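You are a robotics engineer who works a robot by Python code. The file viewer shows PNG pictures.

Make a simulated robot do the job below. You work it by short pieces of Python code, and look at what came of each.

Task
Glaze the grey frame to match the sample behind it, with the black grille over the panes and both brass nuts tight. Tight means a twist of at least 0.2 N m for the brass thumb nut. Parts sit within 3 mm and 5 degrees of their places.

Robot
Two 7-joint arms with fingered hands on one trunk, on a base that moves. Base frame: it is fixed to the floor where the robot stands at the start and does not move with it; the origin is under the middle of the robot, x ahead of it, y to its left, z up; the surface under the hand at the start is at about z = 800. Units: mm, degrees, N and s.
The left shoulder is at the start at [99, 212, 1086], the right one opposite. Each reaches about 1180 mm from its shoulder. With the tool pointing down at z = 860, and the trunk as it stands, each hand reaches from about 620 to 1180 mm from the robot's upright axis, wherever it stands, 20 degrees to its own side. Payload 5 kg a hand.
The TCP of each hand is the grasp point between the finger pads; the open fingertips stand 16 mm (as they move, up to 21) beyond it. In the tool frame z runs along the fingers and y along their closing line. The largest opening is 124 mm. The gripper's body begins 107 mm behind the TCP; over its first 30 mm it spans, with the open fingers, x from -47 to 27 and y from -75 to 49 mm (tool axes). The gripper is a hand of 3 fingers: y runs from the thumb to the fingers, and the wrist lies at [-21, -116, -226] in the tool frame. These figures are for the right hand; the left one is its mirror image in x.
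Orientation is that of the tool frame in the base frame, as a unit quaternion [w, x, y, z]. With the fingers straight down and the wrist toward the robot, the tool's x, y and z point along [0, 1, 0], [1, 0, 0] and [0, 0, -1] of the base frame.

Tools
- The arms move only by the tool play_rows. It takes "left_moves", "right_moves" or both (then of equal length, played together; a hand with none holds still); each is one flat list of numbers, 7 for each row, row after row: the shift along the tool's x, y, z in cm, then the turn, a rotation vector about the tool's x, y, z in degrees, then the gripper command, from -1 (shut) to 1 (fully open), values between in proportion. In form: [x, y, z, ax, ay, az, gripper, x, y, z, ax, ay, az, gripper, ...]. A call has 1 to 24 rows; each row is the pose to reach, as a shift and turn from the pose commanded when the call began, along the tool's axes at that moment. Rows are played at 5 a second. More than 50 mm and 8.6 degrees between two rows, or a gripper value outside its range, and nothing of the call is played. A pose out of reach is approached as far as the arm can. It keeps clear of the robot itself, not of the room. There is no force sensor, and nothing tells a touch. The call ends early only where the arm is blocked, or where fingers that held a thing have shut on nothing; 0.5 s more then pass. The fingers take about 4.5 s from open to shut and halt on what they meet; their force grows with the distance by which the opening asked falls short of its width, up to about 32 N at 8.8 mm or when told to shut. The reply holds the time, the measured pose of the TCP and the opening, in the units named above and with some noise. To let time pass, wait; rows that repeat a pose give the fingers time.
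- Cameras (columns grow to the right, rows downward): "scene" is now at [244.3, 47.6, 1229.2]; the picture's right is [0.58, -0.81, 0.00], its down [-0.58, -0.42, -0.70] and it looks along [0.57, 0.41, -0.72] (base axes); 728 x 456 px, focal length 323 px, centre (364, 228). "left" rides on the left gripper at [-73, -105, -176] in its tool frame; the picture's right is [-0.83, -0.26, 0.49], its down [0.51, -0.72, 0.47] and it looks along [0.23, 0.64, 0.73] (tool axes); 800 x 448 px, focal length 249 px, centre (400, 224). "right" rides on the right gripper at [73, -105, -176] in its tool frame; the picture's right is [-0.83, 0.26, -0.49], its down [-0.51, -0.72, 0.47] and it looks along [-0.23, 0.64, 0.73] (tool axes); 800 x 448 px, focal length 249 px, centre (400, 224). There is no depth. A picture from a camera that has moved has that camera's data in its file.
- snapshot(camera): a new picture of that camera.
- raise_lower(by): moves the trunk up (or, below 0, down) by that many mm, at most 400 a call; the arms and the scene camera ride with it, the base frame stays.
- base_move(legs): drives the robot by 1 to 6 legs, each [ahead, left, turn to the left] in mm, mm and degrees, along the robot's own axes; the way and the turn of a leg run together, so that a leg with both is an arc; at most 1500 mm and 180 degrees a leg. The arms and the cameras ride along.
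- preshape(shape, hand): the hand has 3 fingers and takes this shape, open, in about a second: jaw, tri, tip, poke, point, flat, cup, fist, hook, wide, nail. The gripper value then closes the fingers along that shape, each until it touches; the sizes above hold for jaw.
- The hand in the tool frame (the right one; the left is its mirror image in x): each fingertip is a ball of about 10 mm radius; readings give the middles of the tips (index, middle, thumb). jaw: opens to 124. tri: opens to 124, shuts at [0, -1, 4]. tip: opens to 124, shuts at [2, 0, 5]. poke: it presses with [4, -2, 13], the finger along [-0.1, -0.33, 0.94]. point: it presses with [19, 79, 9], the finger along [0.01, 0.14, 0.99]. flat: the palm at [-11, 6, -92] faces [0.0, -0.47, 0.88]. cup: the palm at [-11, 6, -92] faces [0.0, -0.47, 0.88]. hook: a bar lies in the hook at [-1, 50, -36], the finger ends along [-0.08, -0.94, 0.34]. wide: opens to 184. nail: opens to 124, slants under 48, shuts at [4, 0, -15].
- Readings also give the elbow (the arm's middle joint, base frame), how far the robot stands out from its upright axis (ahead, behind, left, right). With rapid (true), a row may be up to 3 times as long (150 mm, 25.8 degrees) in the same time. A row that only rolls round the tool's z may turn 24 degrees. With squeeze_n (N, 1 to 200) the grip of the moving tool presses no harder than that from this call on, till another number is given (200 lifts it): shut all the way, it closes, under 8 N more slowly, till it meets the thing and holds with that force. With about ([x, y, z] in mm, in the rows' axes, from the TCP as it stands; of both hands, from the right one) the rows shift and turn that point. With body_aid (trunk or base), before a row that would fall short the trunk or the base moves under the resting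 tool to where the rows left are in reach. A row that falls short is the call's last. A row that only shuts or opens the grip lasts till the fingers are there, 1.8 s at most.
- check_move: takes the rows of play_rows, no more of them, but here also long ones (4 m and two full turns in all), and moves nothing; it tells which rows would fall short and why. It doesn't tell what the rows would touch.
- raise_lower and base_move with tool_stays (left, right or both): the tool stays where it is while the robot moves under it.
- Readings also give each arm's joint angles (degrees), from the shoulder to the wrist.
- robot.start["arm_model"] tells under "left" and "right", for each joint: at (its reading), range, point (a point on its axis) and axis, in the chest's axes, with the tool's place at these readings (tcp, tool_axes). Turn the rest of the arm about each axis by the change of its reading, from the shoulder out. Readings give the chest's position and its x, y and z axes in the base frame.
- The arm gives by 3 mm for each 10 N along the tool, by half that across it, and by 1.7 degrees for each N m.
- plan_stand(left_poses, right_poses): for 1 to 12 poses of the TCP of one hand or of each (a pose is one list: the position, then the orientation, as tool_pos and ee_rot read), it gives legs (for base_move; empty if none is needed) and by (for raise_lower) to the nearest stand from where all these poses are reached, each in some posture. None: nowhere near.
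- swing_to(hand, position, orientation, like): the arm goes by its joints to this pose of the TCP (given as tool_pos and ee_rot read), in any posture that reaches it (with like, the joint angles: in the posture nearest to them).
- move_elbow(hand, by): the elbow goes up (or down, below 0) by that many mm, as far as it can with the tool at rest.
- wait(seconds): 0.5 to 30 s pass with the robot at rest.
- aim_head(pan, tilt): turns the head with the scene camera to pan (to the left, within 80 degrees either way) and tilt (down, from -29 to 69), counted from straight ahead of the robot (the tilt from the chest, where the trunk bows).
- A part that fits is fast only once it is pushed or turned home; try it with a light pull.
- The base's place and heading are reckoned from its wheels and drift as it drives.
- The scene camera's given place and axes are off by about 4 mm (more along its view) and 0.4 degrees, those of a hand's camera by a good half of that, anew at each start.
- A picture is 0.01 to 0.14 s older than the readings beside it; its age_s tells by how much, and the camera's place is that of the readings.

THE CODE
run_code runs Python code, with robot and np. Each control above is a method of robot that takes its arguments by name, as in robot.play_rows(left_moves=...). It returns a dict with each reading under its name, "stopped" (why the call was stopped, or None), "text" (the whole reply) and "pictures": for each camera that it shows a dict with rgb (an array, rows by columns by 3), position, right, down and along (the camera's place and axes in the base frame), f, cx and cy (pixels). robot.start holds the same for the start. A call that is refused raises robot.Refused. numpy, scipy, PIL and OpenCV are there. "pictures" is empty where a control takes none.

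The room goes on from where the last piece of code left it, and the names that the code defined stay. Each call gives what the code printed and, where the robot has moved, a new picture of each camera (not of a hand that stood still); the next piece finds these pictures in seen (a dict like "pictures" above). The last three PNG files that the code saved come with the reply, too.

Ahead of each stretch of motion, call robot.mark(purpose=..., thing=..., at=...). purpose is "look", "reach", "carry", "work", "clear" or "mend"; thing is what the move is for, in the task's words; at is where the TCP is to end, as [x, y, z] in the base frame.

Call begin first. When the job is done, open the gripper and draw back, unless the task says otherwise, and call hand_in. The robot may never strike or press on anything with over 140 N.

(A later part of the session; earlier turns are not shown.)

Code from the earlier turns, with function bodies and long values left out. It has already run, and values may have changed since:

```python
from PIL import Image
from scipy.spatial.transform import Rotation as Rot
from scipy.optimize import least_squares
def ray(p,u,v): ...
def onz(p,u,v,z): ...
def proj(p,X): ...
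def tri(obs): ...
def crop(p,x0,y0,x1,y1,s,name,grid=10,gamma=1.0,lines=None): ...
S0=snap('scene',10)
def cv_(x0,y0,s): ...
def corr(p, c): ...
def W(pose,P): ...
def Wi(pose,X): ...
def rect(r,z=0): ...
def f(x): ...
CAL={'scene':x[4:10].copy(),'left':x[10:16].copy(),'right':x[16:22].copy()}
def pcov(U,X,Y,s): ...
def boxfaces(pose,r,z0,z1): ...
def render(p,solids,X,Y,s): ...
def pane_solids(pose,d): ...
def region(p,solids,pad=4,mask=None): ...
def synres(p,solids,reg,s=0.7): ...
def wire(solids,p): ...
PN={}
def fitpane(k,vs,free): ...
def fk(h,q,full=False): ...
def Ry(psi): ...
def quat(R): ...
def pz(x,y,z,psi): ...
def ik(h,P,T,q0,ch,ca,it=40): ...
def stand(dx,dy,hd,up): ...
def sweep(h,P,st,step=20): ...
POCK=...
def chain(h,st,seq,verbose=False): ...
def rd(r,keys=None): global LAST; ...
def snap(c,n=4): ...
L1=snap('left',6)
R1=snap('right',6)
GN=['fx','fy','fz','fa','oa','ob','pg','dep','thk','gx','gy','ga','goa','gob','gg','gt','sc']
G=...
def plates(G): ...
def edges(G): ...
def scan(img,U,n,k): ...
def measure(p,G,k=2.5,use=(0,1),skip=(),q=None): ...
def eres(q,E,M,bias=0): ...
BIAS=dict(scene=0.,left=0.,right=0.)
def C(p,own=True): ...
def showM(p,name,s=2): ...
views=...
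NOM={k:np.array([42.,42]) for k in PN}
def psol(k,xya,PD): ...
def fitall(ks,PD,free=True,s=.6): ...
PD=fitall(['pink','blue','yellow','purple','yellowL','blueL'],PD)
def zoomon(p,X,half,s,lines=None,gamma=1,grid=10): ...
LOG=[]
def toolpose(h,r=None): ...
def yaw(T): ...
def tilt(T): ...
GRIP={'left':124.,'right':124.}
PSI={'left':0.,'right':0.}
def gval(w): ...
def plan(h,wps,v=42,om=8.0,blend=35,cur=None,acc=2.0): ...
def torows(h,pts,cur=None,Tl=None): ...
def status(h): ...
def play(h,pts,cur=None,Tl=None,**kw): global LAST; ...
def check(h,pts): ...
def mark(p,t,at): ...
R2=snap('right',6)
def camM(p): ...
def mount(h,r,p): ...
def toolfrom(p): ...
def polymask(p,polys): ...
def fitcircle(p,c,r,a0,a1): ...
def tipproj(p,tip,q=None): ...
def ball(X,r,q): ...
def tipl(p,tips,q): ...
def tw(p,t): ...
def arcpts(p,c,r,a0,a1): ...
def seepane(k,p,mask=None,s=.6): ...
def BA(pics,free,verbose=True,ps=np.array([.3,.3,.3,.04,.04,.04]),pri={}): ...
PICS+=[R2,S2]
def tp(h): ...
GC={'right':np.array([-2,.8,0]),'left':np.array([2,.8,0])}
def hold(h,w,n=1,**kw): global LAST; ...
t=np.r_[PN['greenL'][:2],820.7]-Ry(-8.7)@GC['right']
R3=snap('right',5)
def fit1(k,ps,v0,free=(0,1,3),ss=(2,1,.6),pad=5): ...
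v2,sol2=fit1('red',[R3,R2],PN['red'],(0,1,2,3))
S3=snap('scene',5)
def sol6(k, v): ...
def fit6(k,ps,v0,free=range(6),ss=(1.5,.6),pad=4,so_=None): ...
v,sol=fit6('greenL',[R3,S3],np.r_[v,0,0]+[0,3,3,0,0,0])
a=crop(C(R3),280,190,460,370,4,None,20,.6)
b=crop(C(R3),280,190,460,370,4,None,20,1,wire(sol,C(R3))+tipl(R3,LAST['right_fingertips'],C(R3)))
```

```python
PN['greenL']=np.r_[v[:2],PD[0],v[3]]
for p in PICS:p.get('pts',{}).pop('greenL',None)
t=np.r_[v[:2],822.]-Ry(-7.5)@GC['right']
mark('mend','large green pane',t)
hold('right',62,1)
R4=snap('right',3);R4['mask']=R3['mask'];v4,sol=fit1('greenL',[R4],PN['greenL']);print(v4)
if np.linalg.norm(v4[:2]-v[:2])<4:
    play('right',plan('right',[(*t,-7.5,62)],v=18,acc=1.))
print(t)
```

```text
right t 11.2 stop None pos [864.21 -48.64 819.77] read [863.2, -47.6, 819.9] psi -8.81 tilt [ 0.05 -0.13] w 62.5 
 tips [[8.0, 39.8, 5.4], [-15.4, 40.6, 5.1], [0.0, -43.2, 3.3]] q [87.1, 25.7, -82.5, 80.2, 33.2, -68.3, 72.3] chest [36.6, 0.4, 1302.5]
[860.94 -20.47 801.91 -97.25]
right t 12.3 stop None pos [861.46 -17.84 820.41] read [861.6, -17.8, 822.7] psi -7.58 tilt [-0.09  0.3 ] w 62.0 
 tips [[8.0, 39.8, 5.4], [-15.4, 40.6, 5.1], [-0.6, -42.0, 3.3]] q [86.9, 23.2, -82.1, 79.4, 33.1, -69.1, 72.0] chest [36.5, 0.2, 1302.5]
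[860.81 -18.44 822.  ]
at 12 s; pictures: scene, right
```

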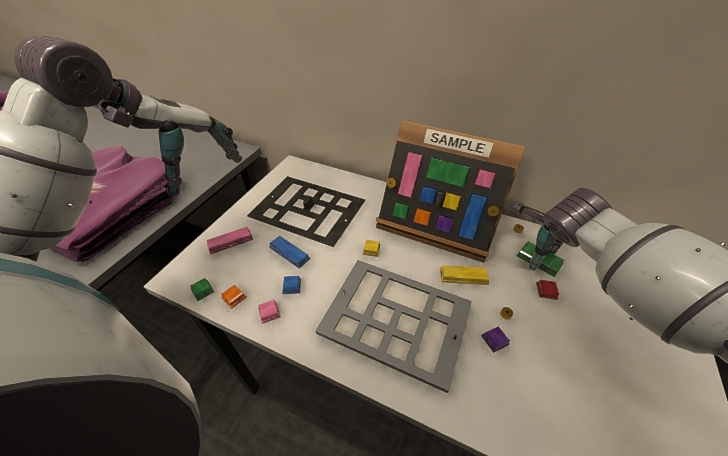

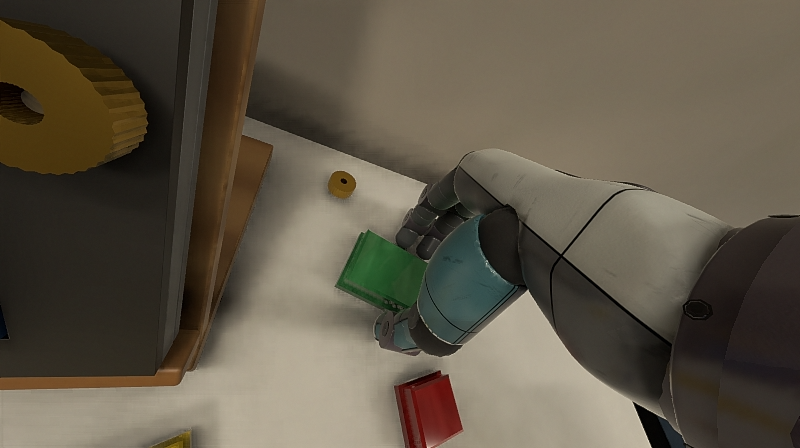

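```python
R5=snap('right',4);R5['mask']=R3['mask']
v5,sol=fit1('greenL',[R5],PN['greenL']);print(v5,v4)
for p in(R2,R3,R4,R5):print(fit1('red',[p],PN['red'])[0])
print(LAST['right_ee_rot'],quat(toolfrom(R5)[1]))
def fkw(h,r):
    P,T=fk(h,r[h+'_joint angles']);ca=np.array(r['chest axes']).T;return ca@P+r['chest position']
for l in LOG:print(l[1],fkw('right',l[2]),l[2]['right_tool_pos'])
mark('reach','large green pane',t)
hold('right',0,1,squeeze_n=8)
R6=snap('right',4);R6['mask']=R3['mask']
v6,sol=fit1('greenL',[R6],PN['greenL']);print(v6)
a=crop(C(R6),300,190,480,370,4,None,20);b=crop(C(R6),300,190,480,370,4,None,20,1,wire(sol,C(R6))+tipl(R6,LAST['right_fingertips'],C(R6)))
Image.fromarray(np.hstack([a,b])).save('a.png')
```

```text
[860.82 -19.88 801.91 -97.12] [860.94 -20.47 801.91 -97.25]
[776.14 -61.03 801.91 -64.82]
[774.25 -60.61 801.91 -64.7 ]
[774.22 -60.6  801.91 -64.68]
[775.26 -58.99 801.91 -65.08]
[-0.003, 0.753, 0.658, 0.0] [np.float64(-0.0024611223721241176), np.float64(0.7522803793820336), np.float64(0.6588375299597489), np.float64(0.001132603209438981)]
[865.  -47.  875.   -8.7  62. ] [866.11 -46.45 877.92] [866.6, -47.3, 877.3]
[865.74 -49.03 820.7   -8.7   62.  ] [862.97 -48.04 820.54] [863.2, -47.7, 819.7]
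[860.81 -18.44 822.    -7.5   62.  ] [859.19 -17.29 821.55] [861.6, -17.8, 822.7]
right t 13.8 stop None pos [861.56 -17.78 820.18] read [861.6, -17.7, 822.5] psi -7.58 tilt [-0.09  0.32] w 45.0 
 tips [[7.9, 30.6, 5.5], [-15.6, 31.8, 5.4], [0.1, -34.3, 4.9]] q [86.9, 23.2, -82.1, 79.4, 33.1, -69.1, 72.0] chest [36.6, 0.4, 1302.5]
[859.01 -20.09 801.91 -97.3 ]
at 14 s; pictures: scene, right, a.png
```

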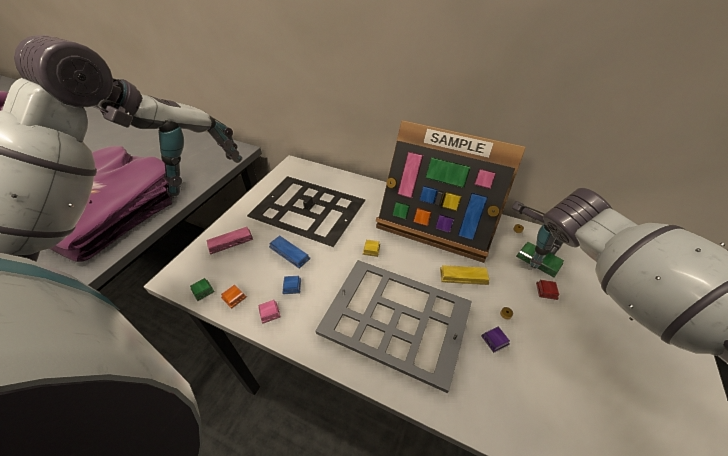

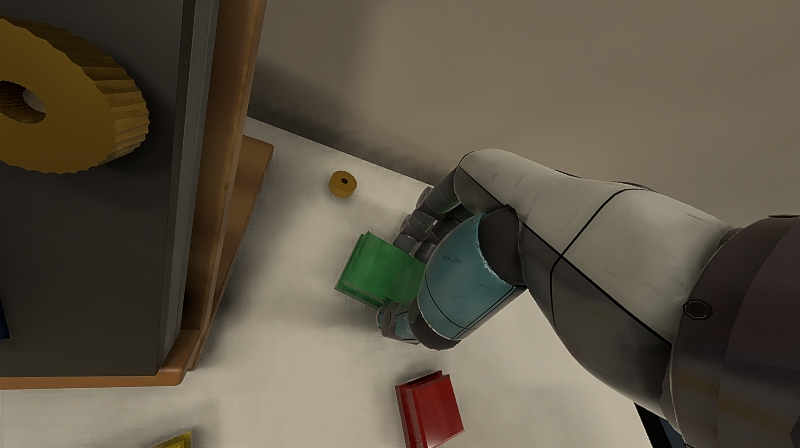

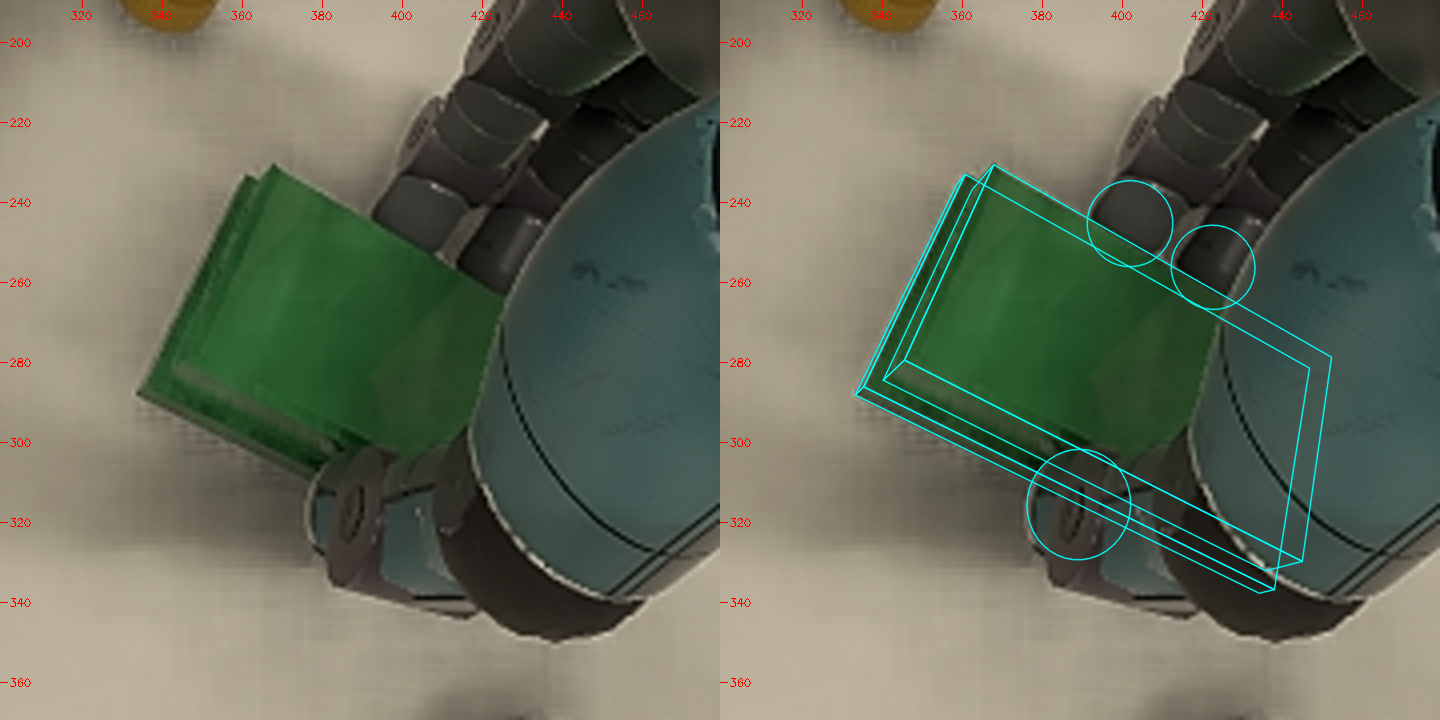

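```python
EST={}
def fkT(h,r):
    P,T=fk(h,r[h+'_joint angles']);ca=np.array(r['chest axes']).T;U,_,Vt=np.linalg.svd(ca@T);return ca@P+r['chest position'],U@Vt
def meas(h):
    p=dict(robot.snapshot(camera=h)['pictures'][h]);p['cam']=h
    return [toolpose(h),toolfrom(p),fkT(h,LAST)]
def upd(h,k=.4):
    M=meas(h);P=np.mean([m[0] for m in M],0);T=Rot.from_matrix([m[1] for m in M]).mean().as_matrix()
    if h in EST:
        P0,T0=EST[h];dP=P-P0;dR=Rot.from_matrix(T@T0.T).as_rotvec();EST[h]=(P0+k*dP,Rot.from_rotvec(k*dR).as_matrix()@T0)
        print(' meas-cmd',[m[0]-P0 for m in M],[np.degrees(Rot.from_matrix(m[1]@T0.T).as_rotvec()) for m in M])
    else:EST[h]=(P,T)
upd('right');upd('left')
def tp(h):return EST[h]
def play(h,pts,cur=None,Tl=None,k=.4,**kw):
    global LAST
    rows=torows(h,pts,cur,Tl);r=robot.play_rows(**{h+'_moves':rows},**kw);LAST=r;GRIP[h]=pts[-1][4];PSI[h]=pts[-1][3]
    P,T=EST[h];EST[h]=(P+T@np.array(rows[-7:-4])*10,T@Rot.from_rotvec(np.radians(rows[-4:-1])).as_matrix())
    LOG.append((h,np.array(pts[-1]),{k:v for k,v in r.items() if k!='pictures'},rows));upd(h,1 if r['stopped'] else k);status(h);return r
def FPo():return [G['fx'],G['fy'],G['fz'],G['fa']]
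def pock(k,z=0):return W(FPo(),[POCK[k][0]*G['sc'],POCK[k][1]*G['sc'],z])
status('right');status('left')
P6,T6=toolfrom(R6);off=T6.T@(v6[:3]-P6);print(off)
t=pock('greenL',7)-Ry(G['fa'])@off;t[2]=G['fz']+7+19.3
pts=plan('right',[(858,-22,880,-7.5,0,25),(690,0,885,0,0),(t[0],t[1],885,G['fa'],0),(*t,G['fa'],0,20)],blend=45)
check('right',pts);mark('carry','large green pane',t-[0,0,11]);r=play('right',pts)
```

```text
right t 13.8 stop None pos [860.81 -17.53 821.38] read [861.6, -17.7, 822.5] psi -7.62 tilt [-0.16  0.26] w 45.0 
 tips [[7.9, 30.6, 5.5], [-15.6, 31.8, 5.4], [0.1, -34.3, 4.9]] q [86.9, 23.2, -82.1, 79.4, 33.1, -69.1, 72.0] chest [36.6, 0.4, 1302.5]
left t 13.8 stop None pos [ 431.71  624.22 1058.72] read [431.9, 624.2, 1058.7] psi 0.03 tilt [0.02 0.03] w 123.4 
 tips [[-9.1, 70.0, 3.7], [16.0, 70.6, 4.4], [0.1, -72.2, 2.5]] q [2.9, 47.6, 54.2, 122.6, 66.4, -94.5, -3.6] chest [36.6, 0.4, 1302.5]
[-2.72 -2.19 18.27]
16 rows: every row is in reach
right fingertips at the last pose, as now bent (base frame): [[593.0, 219.0, 840.0], [599.0, 195.0, 840.0], [531.0, 198.0, 841.0]]
 meas-cmd [array([-1.36, -0.91, -0.68]), array([-0.91, -2.71, -1.14]), array([-2.14, -0.46, -0.32])] [array([-0.1 ,  0.23,  0.21]), array([-0.21,  0.17,  0.2 ]), array([-0.08,  0.13,  0.23])]
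right t 17.4 stop None pos [565.37 205.56 843.79] read [564.6, 205.2, 843.4] psi 11.16 tilt [-0.07 -0.05] w 44.3 
 tips [[8.7, 31.0, 4.6], [-15.6, 31.8, 5.4], [-0.1, -34.5, 2.9]] q [83.4, 12.6, -91.1, 109.3, 24.8, -88.9, 84.7] chest [36.7, 0.7, 1302.6]
at 17 s; pictures: scene, right
```

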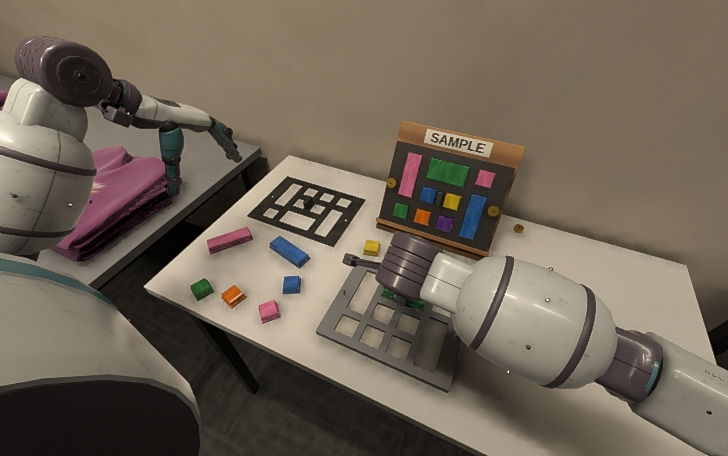

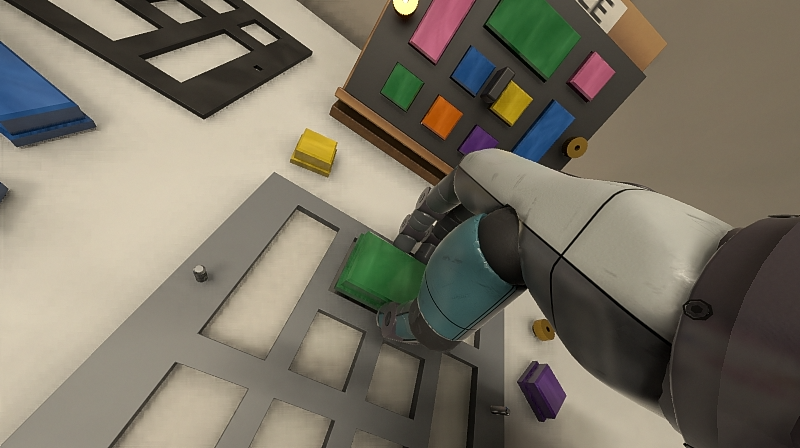

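```python
HM=[(370,322),(378,300),(400,300),(412,293),(418,268),(388,252),(388,236),(420,182),(470,145),(510,148),(570,174),(650,180),(740,220),(800,210),(800,448),(690,448),(650,405),(570,355),(535,305),(520,300),(470,345),(440,358),(376,346)]
HMASK={'right':polymask(R3,[HM]),'left':polymask(R3,[[(800-x,y) for x,y in HM]])}
def objmask(p,solids,pad=4):
    X,Y,_=region(C(p),solids,pad);m=np.zeros(p['rgb'].shape[:2],np.uint8);m[Y.astype(int),X.astype(int)]=1;return m
PS=np.array([.8,.8,.8,.1,.1,.1])
def locate(p,use=(0,1),extra=None,skip=(),ks=(5,2.5,1.5)):
    m0=p.get('mask',np.zeros(p['rgb'].shape[:2],np.uint8));p['mask']=m0 if extra is None else m0|extra;E=edges(G);p.setdefault('d',np.zeros(6))
    for k in ks:
        p['M']=measure(p,G,k,use,skip)
        def f(d):
            e=eres(corr(p,CAL[p['cam']]+d),E,p['M'],BIAS[p['cam']]);c=k/4
            return np.r_[np.sign(e)*np.sqrt(np.log1p((e/c)**2))*c/.5,d/PS]
        p['d']=least_squares(f,p['d']).x
    p['mask']=m0;print(' located',p['cam'],len(p['M']),np.median(abs(eres(C(p),E,p['M'],BIAS[p['cam']]))).round(2),p['d'])
R7=snap('right',5);R7['mask']=HMASK['right']
v0=np.r_[pock('greenL',7),G['fa']-90,0,0]
locate(R7,extra=objmask(R7,sol6('greenL',v0),6))
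for k in('yellow','purple'):print(k,seepane(k,R7,R7['mask']))
PICS.append(R7);BA(PICS,GN,ps=PS)
showM(R7,'b.png')
v0=np.r_[pock('greenL',7),G['fa']-90,0,0]
for fr in(range(6),(0,1,2,3),(0,1,3)):
    v,sol=fit6('greenL',[R7],v0,fr);print(v,Wi(FPo(),v[:3]))
a=crop(C(R7),300,190,480,370,4,None,20);b=crop(C(R7),300,190,480,370,4,None,20,1,wire(sol,C(R7)))
Image.fromarray(np.hstack([a,b])).save('a.png')
```

```text
located right 658 0.17 [-0.9  -1.53 -0.74  0.11  0.08 -0.  ]
yellow [-0.28 -0.24]
purple [0.28 0.03]
fx=507.173(0.67) fy=191.570(0.37) fz=817.811(0.85) fa=11.136(0.06) oa=208.490(0.26) ob=284.603(0.33) pg=-0.109(0.04) dep=8.072(0.12) thk=16.156(0.15) gx=662.630(0.89) gy=596.317(0.46) ga=191.361(0.07) goa=208.599(0.34) gob=284.492(0.37) gg=-4.442(0.17) gt=4.777(0.16) sc=1.003(0.00) rball 9.05
scene [ 3.73  3.77  1.29  0.01  0.03 -0.15] [0.93 0.78 0.83 0.07 0.08 0.07] -0.16
left [-0.76  0.65 -0.28 -0.21 -0.23 -0.33] [0.72 0.7  0.98 0.08 0.08 0.08] -0.21
right [-1.26  0.43  1.6   0.05 -0.13  0.09] [0.57 0.57 0.96 0.07 0.07 0.07] 0.03
left 1036 0.09 [ 0.    0.07 -0.55 -0.04 -0.02 -0.01]
right 373 0.12 [ 0.44  0.78  0.72 -0.01  0.02 -0.02]
scene 558 0.09 [-0.02  0.16 -0.23 -0.    0.01 -0.01]
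left 1047 0.09 [-0.17  0.08  0.52 -0.01 -0.04 -0.07]
right 370 0.11 [ 0.16  0.63 -0.4  -0.06 -0.05 -0.04]
right 0  [-0.41 -0.33  0.23  0.03 -0.    0.1 ]
scene 568 0.09 [ 0.26  0.42 -0.02  0.01 -0.01  0.  ]
right 658 0.12 [-0.47 -0.99 -0.39  0.06 -0.   -0.01]
[554.51 204.   837.1  -76.16  -3.66   8.48] [48.85  3.06 19.29]
[557.81 202.15 832.18 -79.15   0.     0.  ] [51.73  0.6  14.37]
[560.87 201.52 824.81 -79.06   0.     0.  ] [54.61 -0.61  7.  ]
at 17 s; pictures: b.png, a.png
```

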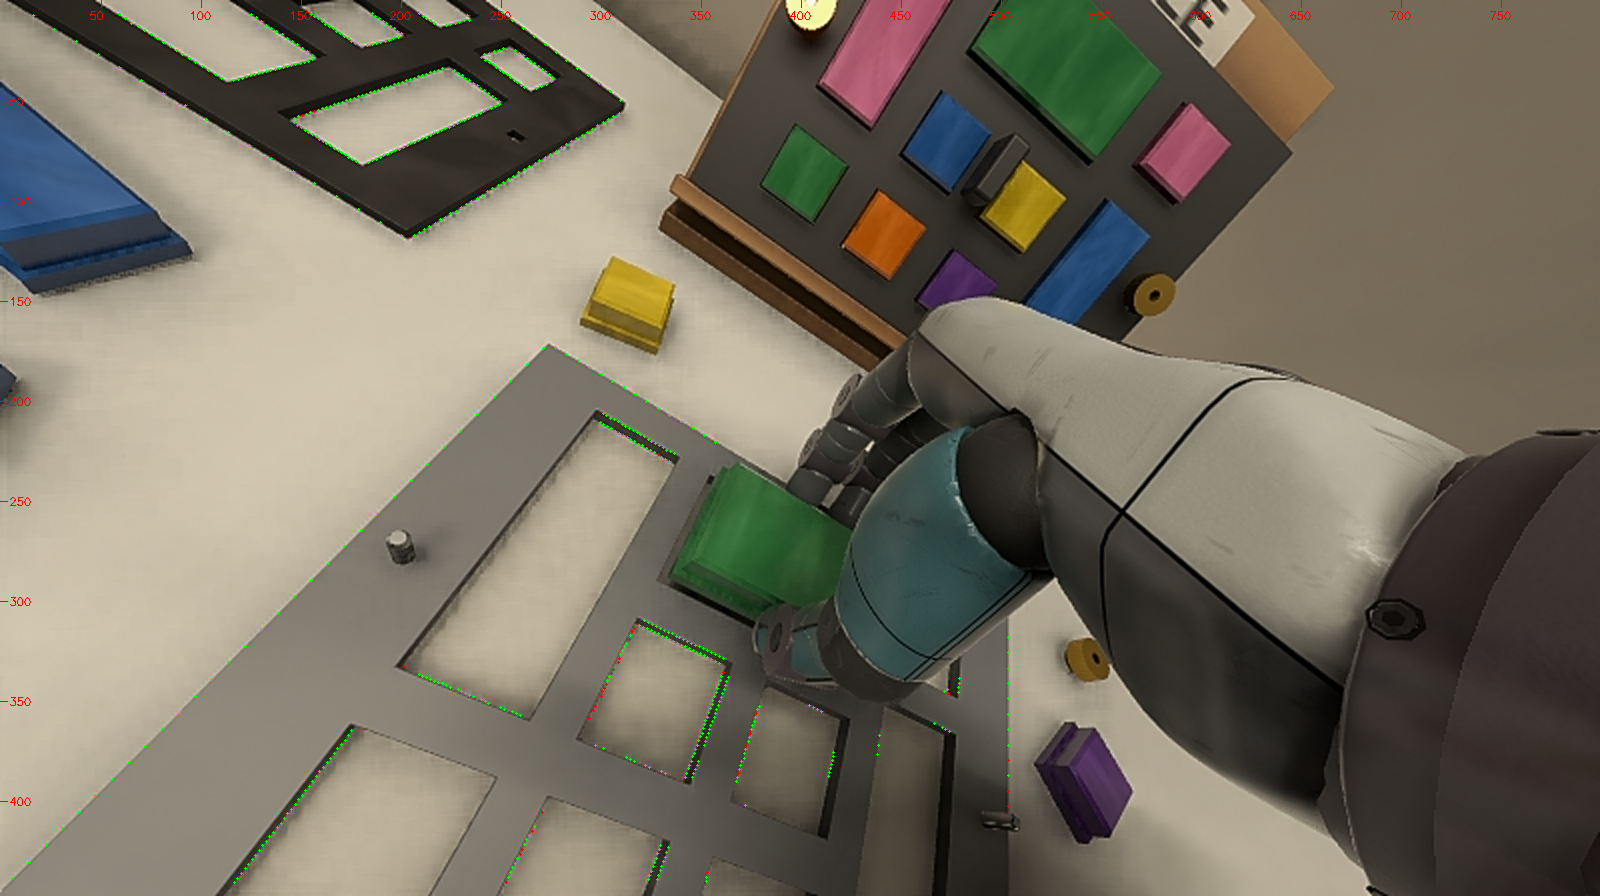

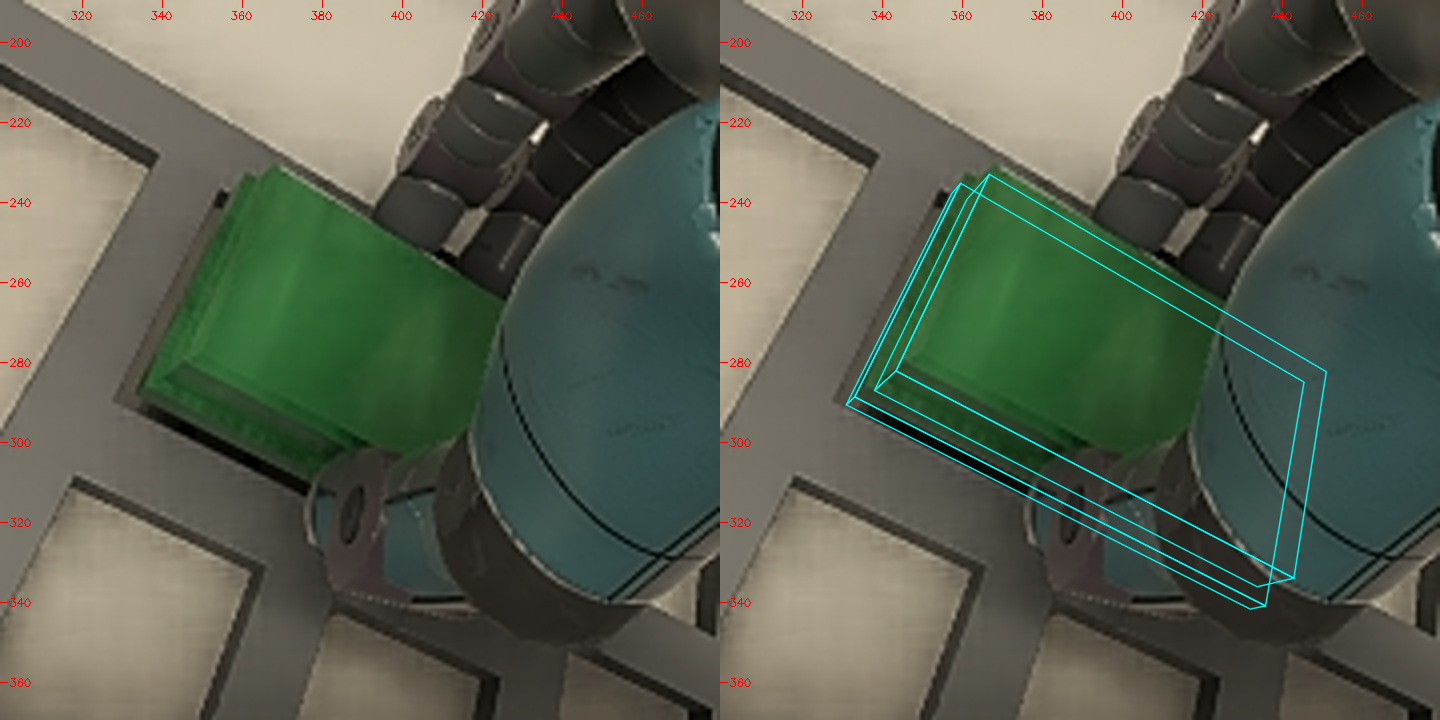

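```python
def chroma(p):
    I=p['rgb'].astype(float);m=(I.mean(-1)>90)&(np.ptp(I,axis=-1)<.25*I.mean(-1));n=np.median(I[m]/np.linalg.norm(I[m],axis=1)[:,None],0);n/=np.linalg.norm(n)
    q=dict(p);q['rgb']=(I-(I@n)[...,None]*n)*2+128;return q
def transfer(v,pa,pb):
    qa,qb=C(pa),C(pb);Rr=camM(qb)@camM(qa).T;X=qb['position']+Rr@(v[:3]-qa['position'])
    v=np.r_[v,0,0][:6];e=Rot.from_matrix(Rr@Rot.from_euler('ZYX',[v[3],v[5],v[4]],degrees=True).as_matrix()).as_euler('ZYX',degrees=True)
    return np.r_[X,e[0],e[2],e[1]]
v6,_=fit1('greenL',[R6],np.r_[v6[:2],PD[0],v6[3]]);vt=transfer(v6,R6,R7);print(vt,Wi(FPo(),vt[:3]))
v6c,_=fit6('greenL',[chroma(R6)],np.r_[v6,0,0],(0,1,3),(1.,));print(v6,v6c)
for fr in((0,1,2,3),(0,1,3)):
    v,sol=fit6('greenL',[chroma(R7)],vt,fr,(1.5,.9));print(v,Wi(FPo(),v[:3]))
def truetool(p):
    q=corr(p,p.get('d',np.zeros(6)));return toolfrom(q)
P,T=truetool(R7);print(P,tilt(T),yaw(T),T.T@(v[:3]-P),EST['right'][0])
a=crop(C(chroma(R7)),300,190,480,370,4,None,20);b=crop(C(R7),300,190,480,370,4,None,20,1,wire(sol,C(R7)))
Image.fromarray(np.hstack([a,b])).save('a.png')
```

```text
[564.13 201.71 825.02 -78.38  -0.04  -0.47] [57.84 -1.05  7.21]
[859.51 -19.93 801.66 -97.27] [859.38 -20.88 801.66 -97.15   0.     0.  ]
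[564.6  201.2  824.38 -78.43  -0.04  -0.47] [58.21 -1.65  6.57]
[564.26 201.23 825.02 -78.41  -0.04  -0.47] [57.88 -1.55  7.21]
[565.36 204.56 843.52] [-0.13 -0.2 ] 11.30457079542451 [-3.   -1.67 18.52] [565.37 205.56 843.79]
at 17 s; pictures: a.png
```

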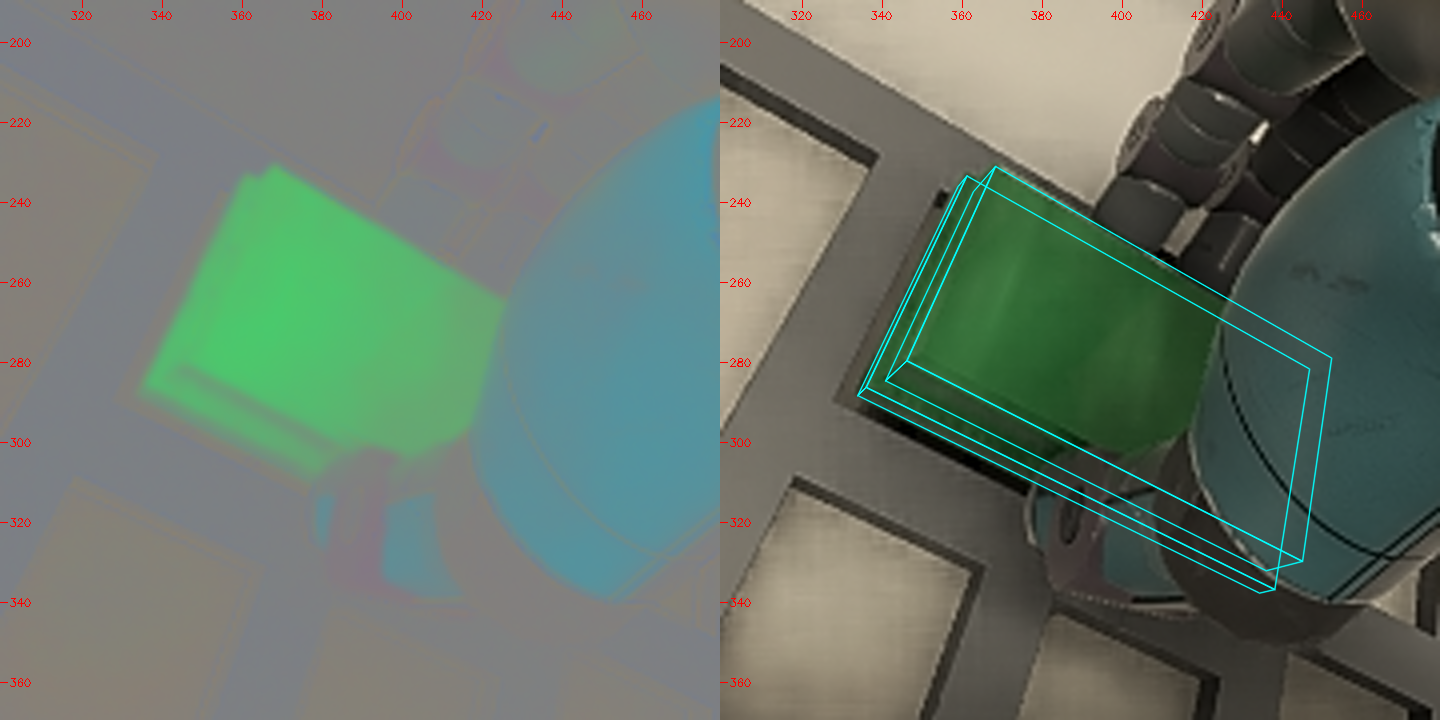

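```python
def rel(h,dab,dz,dpsi=0,w=None):
    P,T=EST[h];d=W([0,0,0,G['fa']],[dab[0],dab[1],dz]);ps=yaw(T);ps+=360*round((PSI[h]-ps)/360)
    return (*(P+d),ps+dpsi,GRIP[h] if w is None else w)
def curT(h):T=EST[h][1];return Rot.from_matrix(Ry(yaw(T)).T@T).as_rotvec()
t=rel('right',[.25,1.2],-10.7,-.45);mark('carry','large green pane',t)
play('right',plan('right',[t],v=5,acc=.8),Tl=curT('right'),k=.1)
R8=snap('right',4);R8['mask']=HMASK['right'];v7=v
locate(R8,extra=objmask(R8,sol6('greenL',v7-[0,0,10,0,0,0]),6))
vt=transfer(v7,R7,R8);v,sol=fit6('greenL',[chroma(R8)],vt,(0,1,3),(1.5,.9));print(Wi(FPo(),vt[:3]),Wi(FPo(),v[:3]),v[3])
a=crop(C(R8),300,190,480,370,4,None,20);b=crop(C(R8),300,190,480,370,4,None,20,1,wire(sol,C(R8)))
Image.fromarray(np.hstack([a,b])).save('a.png')
```

```text
meas-cmd [array([-0.49, -0.89,  1.71]), array([ 0.32, -0.48,  0.82]), array([-1.63,  0.57,  1.87])] [array([ 0.32, -0.29,  0.17]), array([ 0.24, -0.26,  0.06]), array([ 0.27, -0.37,  0.14])]
right t 18.2 stop None pos [565.33 206.76 833.24] read [564.9, 205.9, 834.8] psi 10.72 tilt [-0.04 -0.02] w 44.2 
 tips [[8.7, 31.0, 4.6], [-15.6, 31.8, 5.4], [-0.1, -34.5, 2.9]] q [82.6, 12.4, -91.5, 108.7, 23.4, -88.5, 85.3] chest [36.5, 0.4, 1302.7]
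 located right 653 0.12 [ 0.02  0.44  0.07  0.06  0.05 -0.06]
[58.66 -0.13 -2.5 ] [58.41 -0.27 -2.5 ] -78.88114702558836
at 18 s; pictures: scene, right, a.png
```

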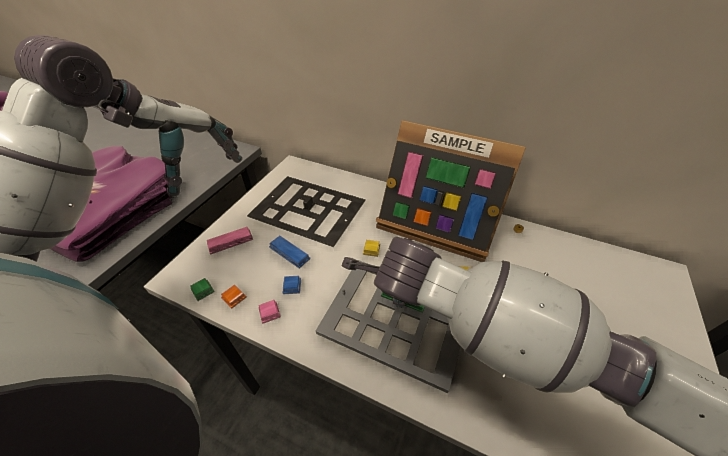

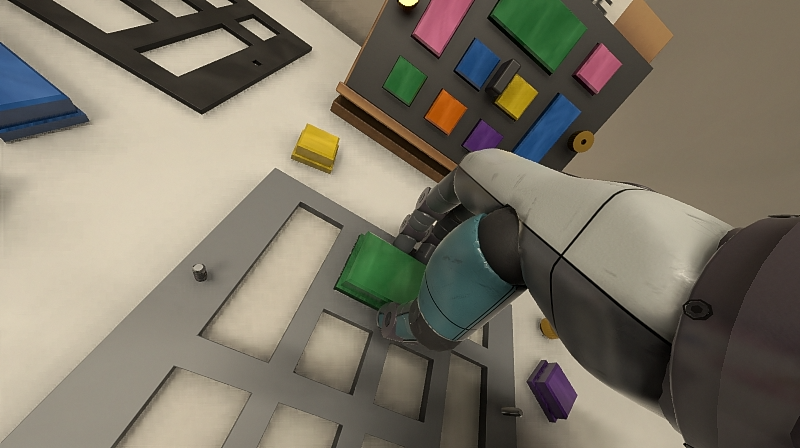

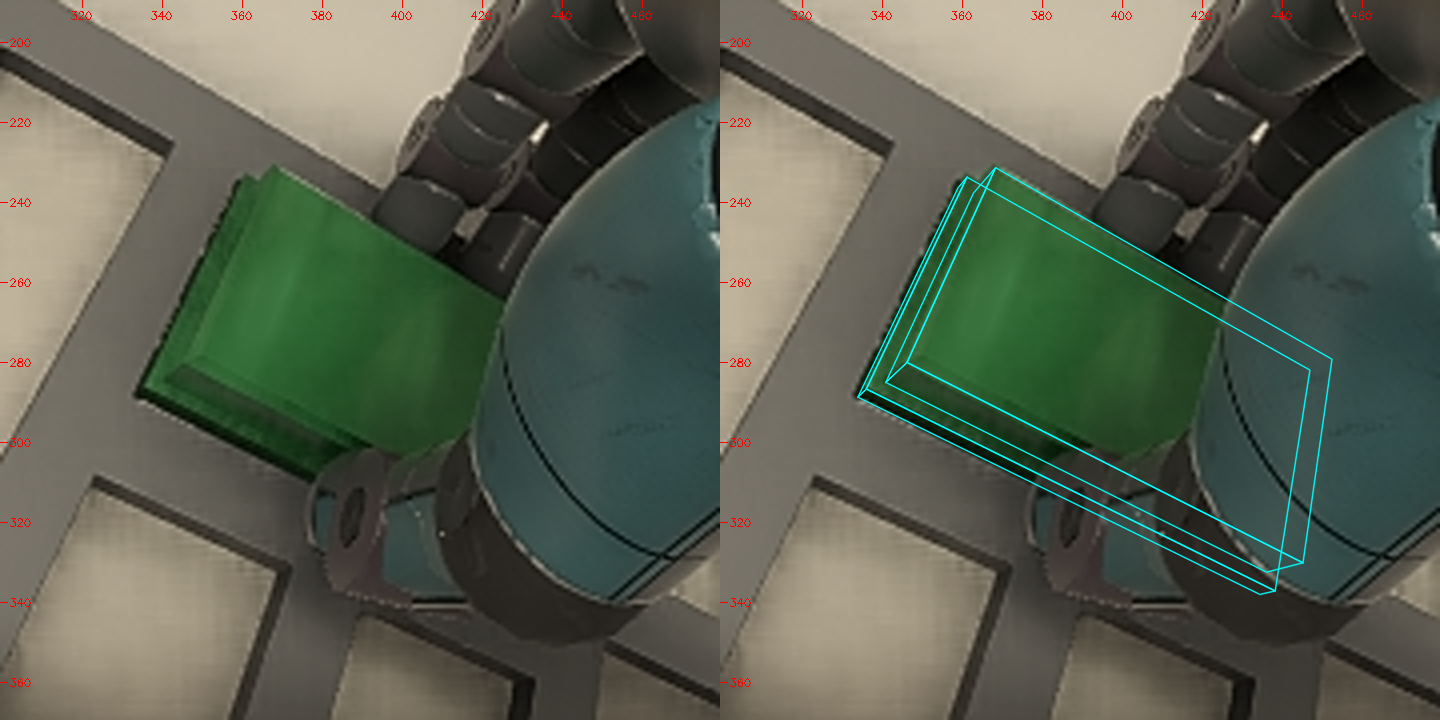

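```python
def seated(k,p,show=None):
    v0=np.r_[pock(k,-8),G['fa']-(90 if k=='greenL' else 0),0,0]
    def so_(w):
        R=Rot.from_euler('ZYX',[w[3],w[5],w[4]],degrees=True).as_matrix();la,lb=NOM[k]-PD[1]
        return [[((f@R.T)+w[:3],R@n) for f,n in s] for s in[boxfaces([0,0,0,0],[0,0,la,lb],PD[3]-.01,PD[3]),boxfaces([0,0,0,0],[0,0,la-2*PD[2],lb-2*PD[2]],PD[3],PD[4])]]
    v,sol=fit6(k,[chroma(p)],v0,(0,1,3),(1.5,.9),so_=so_);e=Wi(FPo(),v[:3])-Wi(FPo(),v0[:3]);print(' seated?',k,e[:2],round(v[3]-v0[3],2))
    if show:Image.fromarray(np.hstack([zoomon(p,v0[:3],80,4,grid=20),zoomon(p,v0[:3],80,4,wire(so_(v0),C(p)),grid=20)])).save(show)
    return np.abs(e[:2]).max()
def hsnap(h,n=4):
    p=snap(h,n);p['mask']=HMASK[h];return p
mark('clear','large green pane',EST['right'][0]+[0,0,45])
hold('right',55,1)
R9=hsnap('right');locate(R9,extra=objmask(R9,sol,6))
if seated('greenL',R9,'a.png')<1.6:
    ps=PN['purple'][3]+90;t=np.r_[PN['purple'][:2],852]-Ry(ps)@[-2.5,-1,0]
    P=EST['right'][0];pts=plan('right',[(P[0],P[1],885,PSI['right'],55,25),(t[0],t[1],885,ps,48),(*t,ps,48,22)],blend=35)
    check('right',pts);mark('reach','purple pane',t-[0,0,30]);play('right',pts)
```

```text
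right t 19.7 stop None pos [565.33 206.76 833.24] read [564.7, 205.8, 834.5] psi 10.72 tilt [-0.04 -0.02] w 59.2 
 tips [[9.7, 37.5, 4.2], [-16.1, 39.8, 4.6], [0.0, -40.8, 4.0]] q [82.5, 12.4, -91.5, 108.7, 23.4, -88.5, 85.3] chest [36.3, 0.3, 1302.6]
 located right 683 0.12 [ 0.02  0.53  0.07  0.06  0.04 -0.05]
 seated? greenL [ 1.03 -0.11] -0.18
11 rows: every row is in reach
right fingertips at the last pose, as now bent (base frame): [[596.0, 35.0, 848.0], [619.0, 24.0, 848.0], [564.0, -38.0, 850.0]]
 meas-cmd [array([-1.26, -1.01,  0.9 ]), array([ 0.72, -1.38, -0.81]), array([-1.59, -0.42,  1.36])] [array([ 0.33, -0.09, -0.14]), array([ 0.22, -0.24, -0.1 ]), array([ 0.26, -0.25, -0.15])]
right t 22.4 stop None pos [584.87  -1.96 852.19] read [583.9, -2.6, 852.9] psi 59.34 tilt [0.08 0.11] w 48.9 
 tips [[9.5, 34.0, 5.0], [-14.9, 33.6, 4.4], [-0.9, -34.9, 3.1]] q [94.1, 44.5, -97.8, 117.1, 54.7, -43.0, 23.9] chest [36.2, 0.3, 1303.1]
at 22 s; pictures: scene, right, a.png
```

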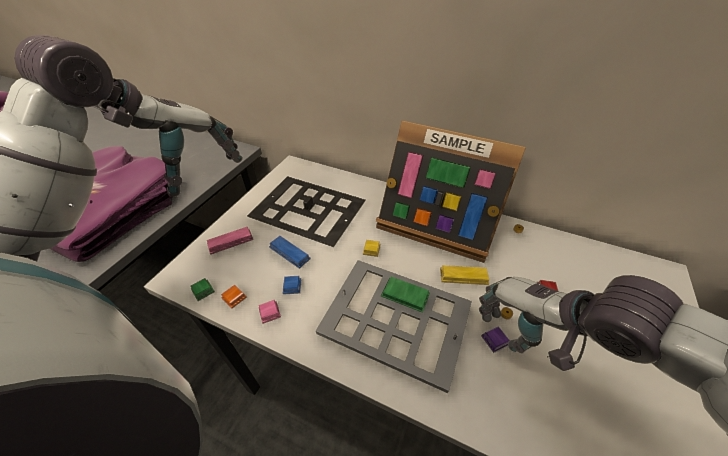

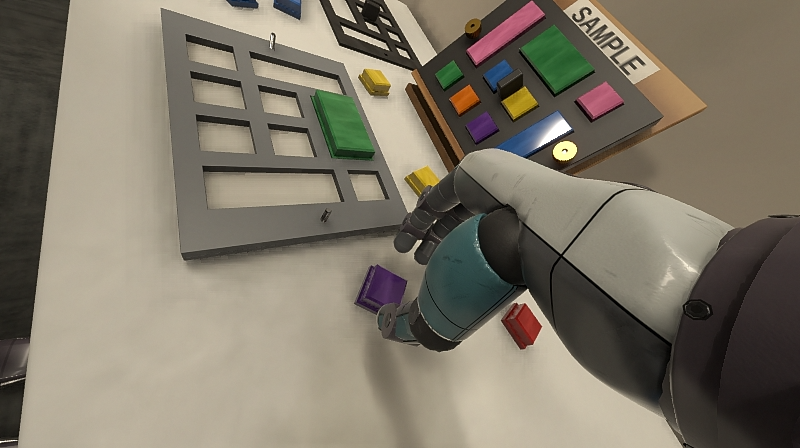

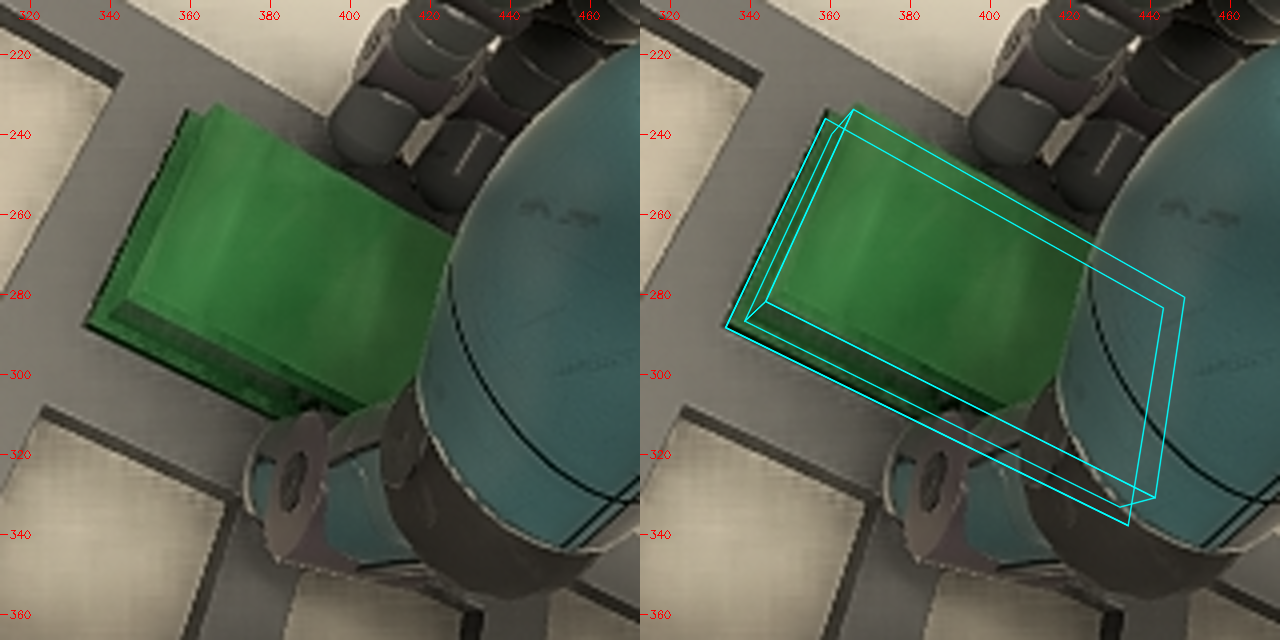

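```python
PLACED=['greenL']
def seatv(k):return np.r_[pock(k,-8),G['fa']-(90 if k=='greenL' else 0),0,0]
def pmask(p,more=()):
    m=np.zeros(p['rgb'].shape[:2],np.uint8)
    for s in[sol6(k,seatv(k)) for k in PLACED]+list(more):m|=objmask(p,s,3)
    return m
def loc(p,more=(),use=(0,1)):locate(p,use,pmask(p,more),[(0,k) for k in PLACED])
R10=hsnap('right',5);loc(R10)
for k in('purple','red','yellow'):print(k,seepane(k,R10,R10['mask']))
PICS+=[R9,R10];BA(PICS,GN,ps=PS)
S4=snap('scene',6);loc(S4)
seated('greenL',R10,'a.png');seated('greenL',S4);seated('greenL',R9)
P,T=truetool(R10);print(P,tilt(T),yaw(T),EST['right'][0],PN['purple'],fit1('purple',[R10],PN['purple'])[0])
```

```text
located right 1041 0.15 [ 0.15 -0.95 -0.96 -0.05  0.09 -0.04]
purple [-0.26  0.03]
red [ 0.15 -0.19]
yellow [0.06 0.09]
fx=507.090(0.54) fy=191.557(0.34) fz=817.713(0.74) fa=11.126(0.06) oa=208.458(0.22) ob=284.600(0.28) pg=-0.096(0.03) dep=7.853(0.09) thk=16.374(0.13) gx=662.811(0.78) gy=596.219(0.43) ga=191.332(0.06) goa=208.417(0.28) gob=284.419(0.31) gg=-4.387(0.13) gt=4.880(0.13) sc=1.003(0.00) rball 9.02
scene [ 3.36  3.71  1.34 -0.    0.06 -0.14] [0.86 0.76 0.81 0.07 0.08 0.07] -0.16
left [-0.89  0.65 -0.08 -0.21 -0.21 -0.33] [0.72 0.69 0.93 0.08 0.07 0.08] -0.17
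right [-1.37  0.24  1.44  0.02 -0.08  0.08] [0.49 0.49 0.75 0.06 0.06 0.06] 0.04
scene 558 0.09 [-0.05  0.17 -0.21 -0.    0.01 -0.01]
left 1047 0.09 [-0.21  0.06  0.54 -0.01 -0.04 -0.07]
right 370 0.1 [ 0.04  0.61 -0.34 -0.07 -0.06 -0.03]
right 0  [-0.45 -0.36  0.53  0.04 -0.    0.1 ]
scene 568 0.09 [ 0.23  0.39  0.    0.01 -0.01  0.01]
right 658 0.11 [-0.47 -0.85 -0.2   0.05 -0.02  0.01]
right 683 0.11 [ 0.01  0.67  0.25  0.05  0.02 -0.03]
right 1041 0.14 [ 0.27 -0.81 -0.87 -0.05  0.03 -0.01]
 located scene 530 0.09 [ 0.19  0.32  0.07  0.   -0.01  0.  ]
 seated? greenL [1.66 2.42] 0.12
 seated? greenL [ 1.2  -0.02] -0.01
 seated? greenL [ 1.04 -0.15] -0.2
[585.68  -2.89 852.33] [0.26 0.17] 59.26553449410968 [584.87  -1.96 852.19] [586.64  -3.87 801.34 -30.6 ] [586.53  -3.75 801.34 -30.64]
at 22 s; pictures: a.png
```

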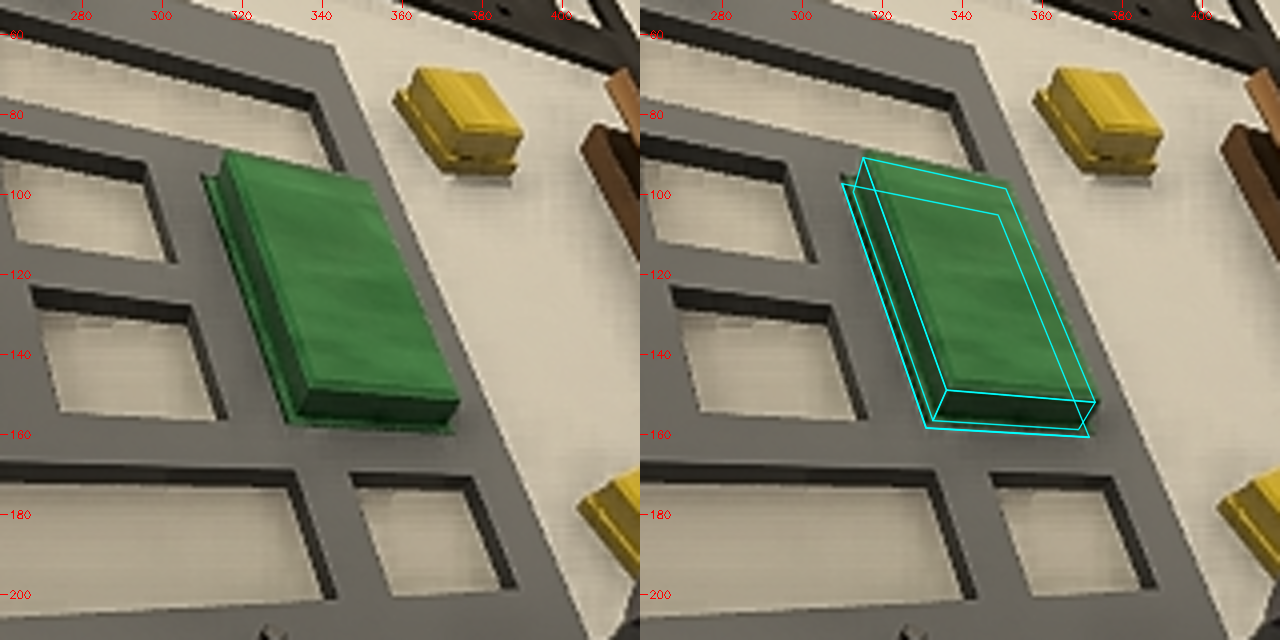

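```python
def insol(k):
    def so_(w):
        R=Rot.from_euler('ZYX',[w[3],w[5],w[4]],degrees=True).as_matrix();la,lb=NOM[k]-PD[1]
        return [[((f@R.T)+w[:3],R@n) for f,n in s] for s in[boxfaces([0,0,0,0],[0,0,la,lb],PD[3]-.01,PD[3]),boxfaces([0,0,0,0],[0,0,la-2*PD[2],lb-2*PD[2]],PD[3],PD[4])]]
    return so_
v,sol=fit6('greenL',[chroma(p) for p in(R9,R10,S4)],seatv('greenL'),range(6),(1.2,.8),so_=insol('greenL'));print(Wi(FPo(),v[:3]),v[3:])
views['purple']=[S0,R1,R7,R10];views['yellow']=[S0,L1,R1,R7,R10];views['red']=[S0,R2,R10]
PNs={k:PN[k].copy() for k in PN};print(fitall(['purple','yellow','red'],PD.copy()));PN.update(PNs)
a=crop(C(R7),0,85,110,160,7,None,20,.7);b=crop(C(R7),490,350,600,425,7,None,20,.7);c=crop(C(R10),295,95,405,170,7,None,20,.7);d=crop(C(R10),295,95,405,170,7,None,20,.7,wire(sol,C(R10)))
Image.fromarray(np.vstack([np.hstack([a,b]),np.hstack([c,d])])).save('a.png')
```

```text
[58.53  0.29 -5.78] [-78.62   1.     0.54]
purple [586.57  -3.76 801.13 -30.34]
yellow [640.34 348.83 801.13 -65.01]
red [776.88 -60.47 801.13 -65.08]
[801.13   1.71   2.64   6.77  19.03]
at 22 s; pictures: a.png
```

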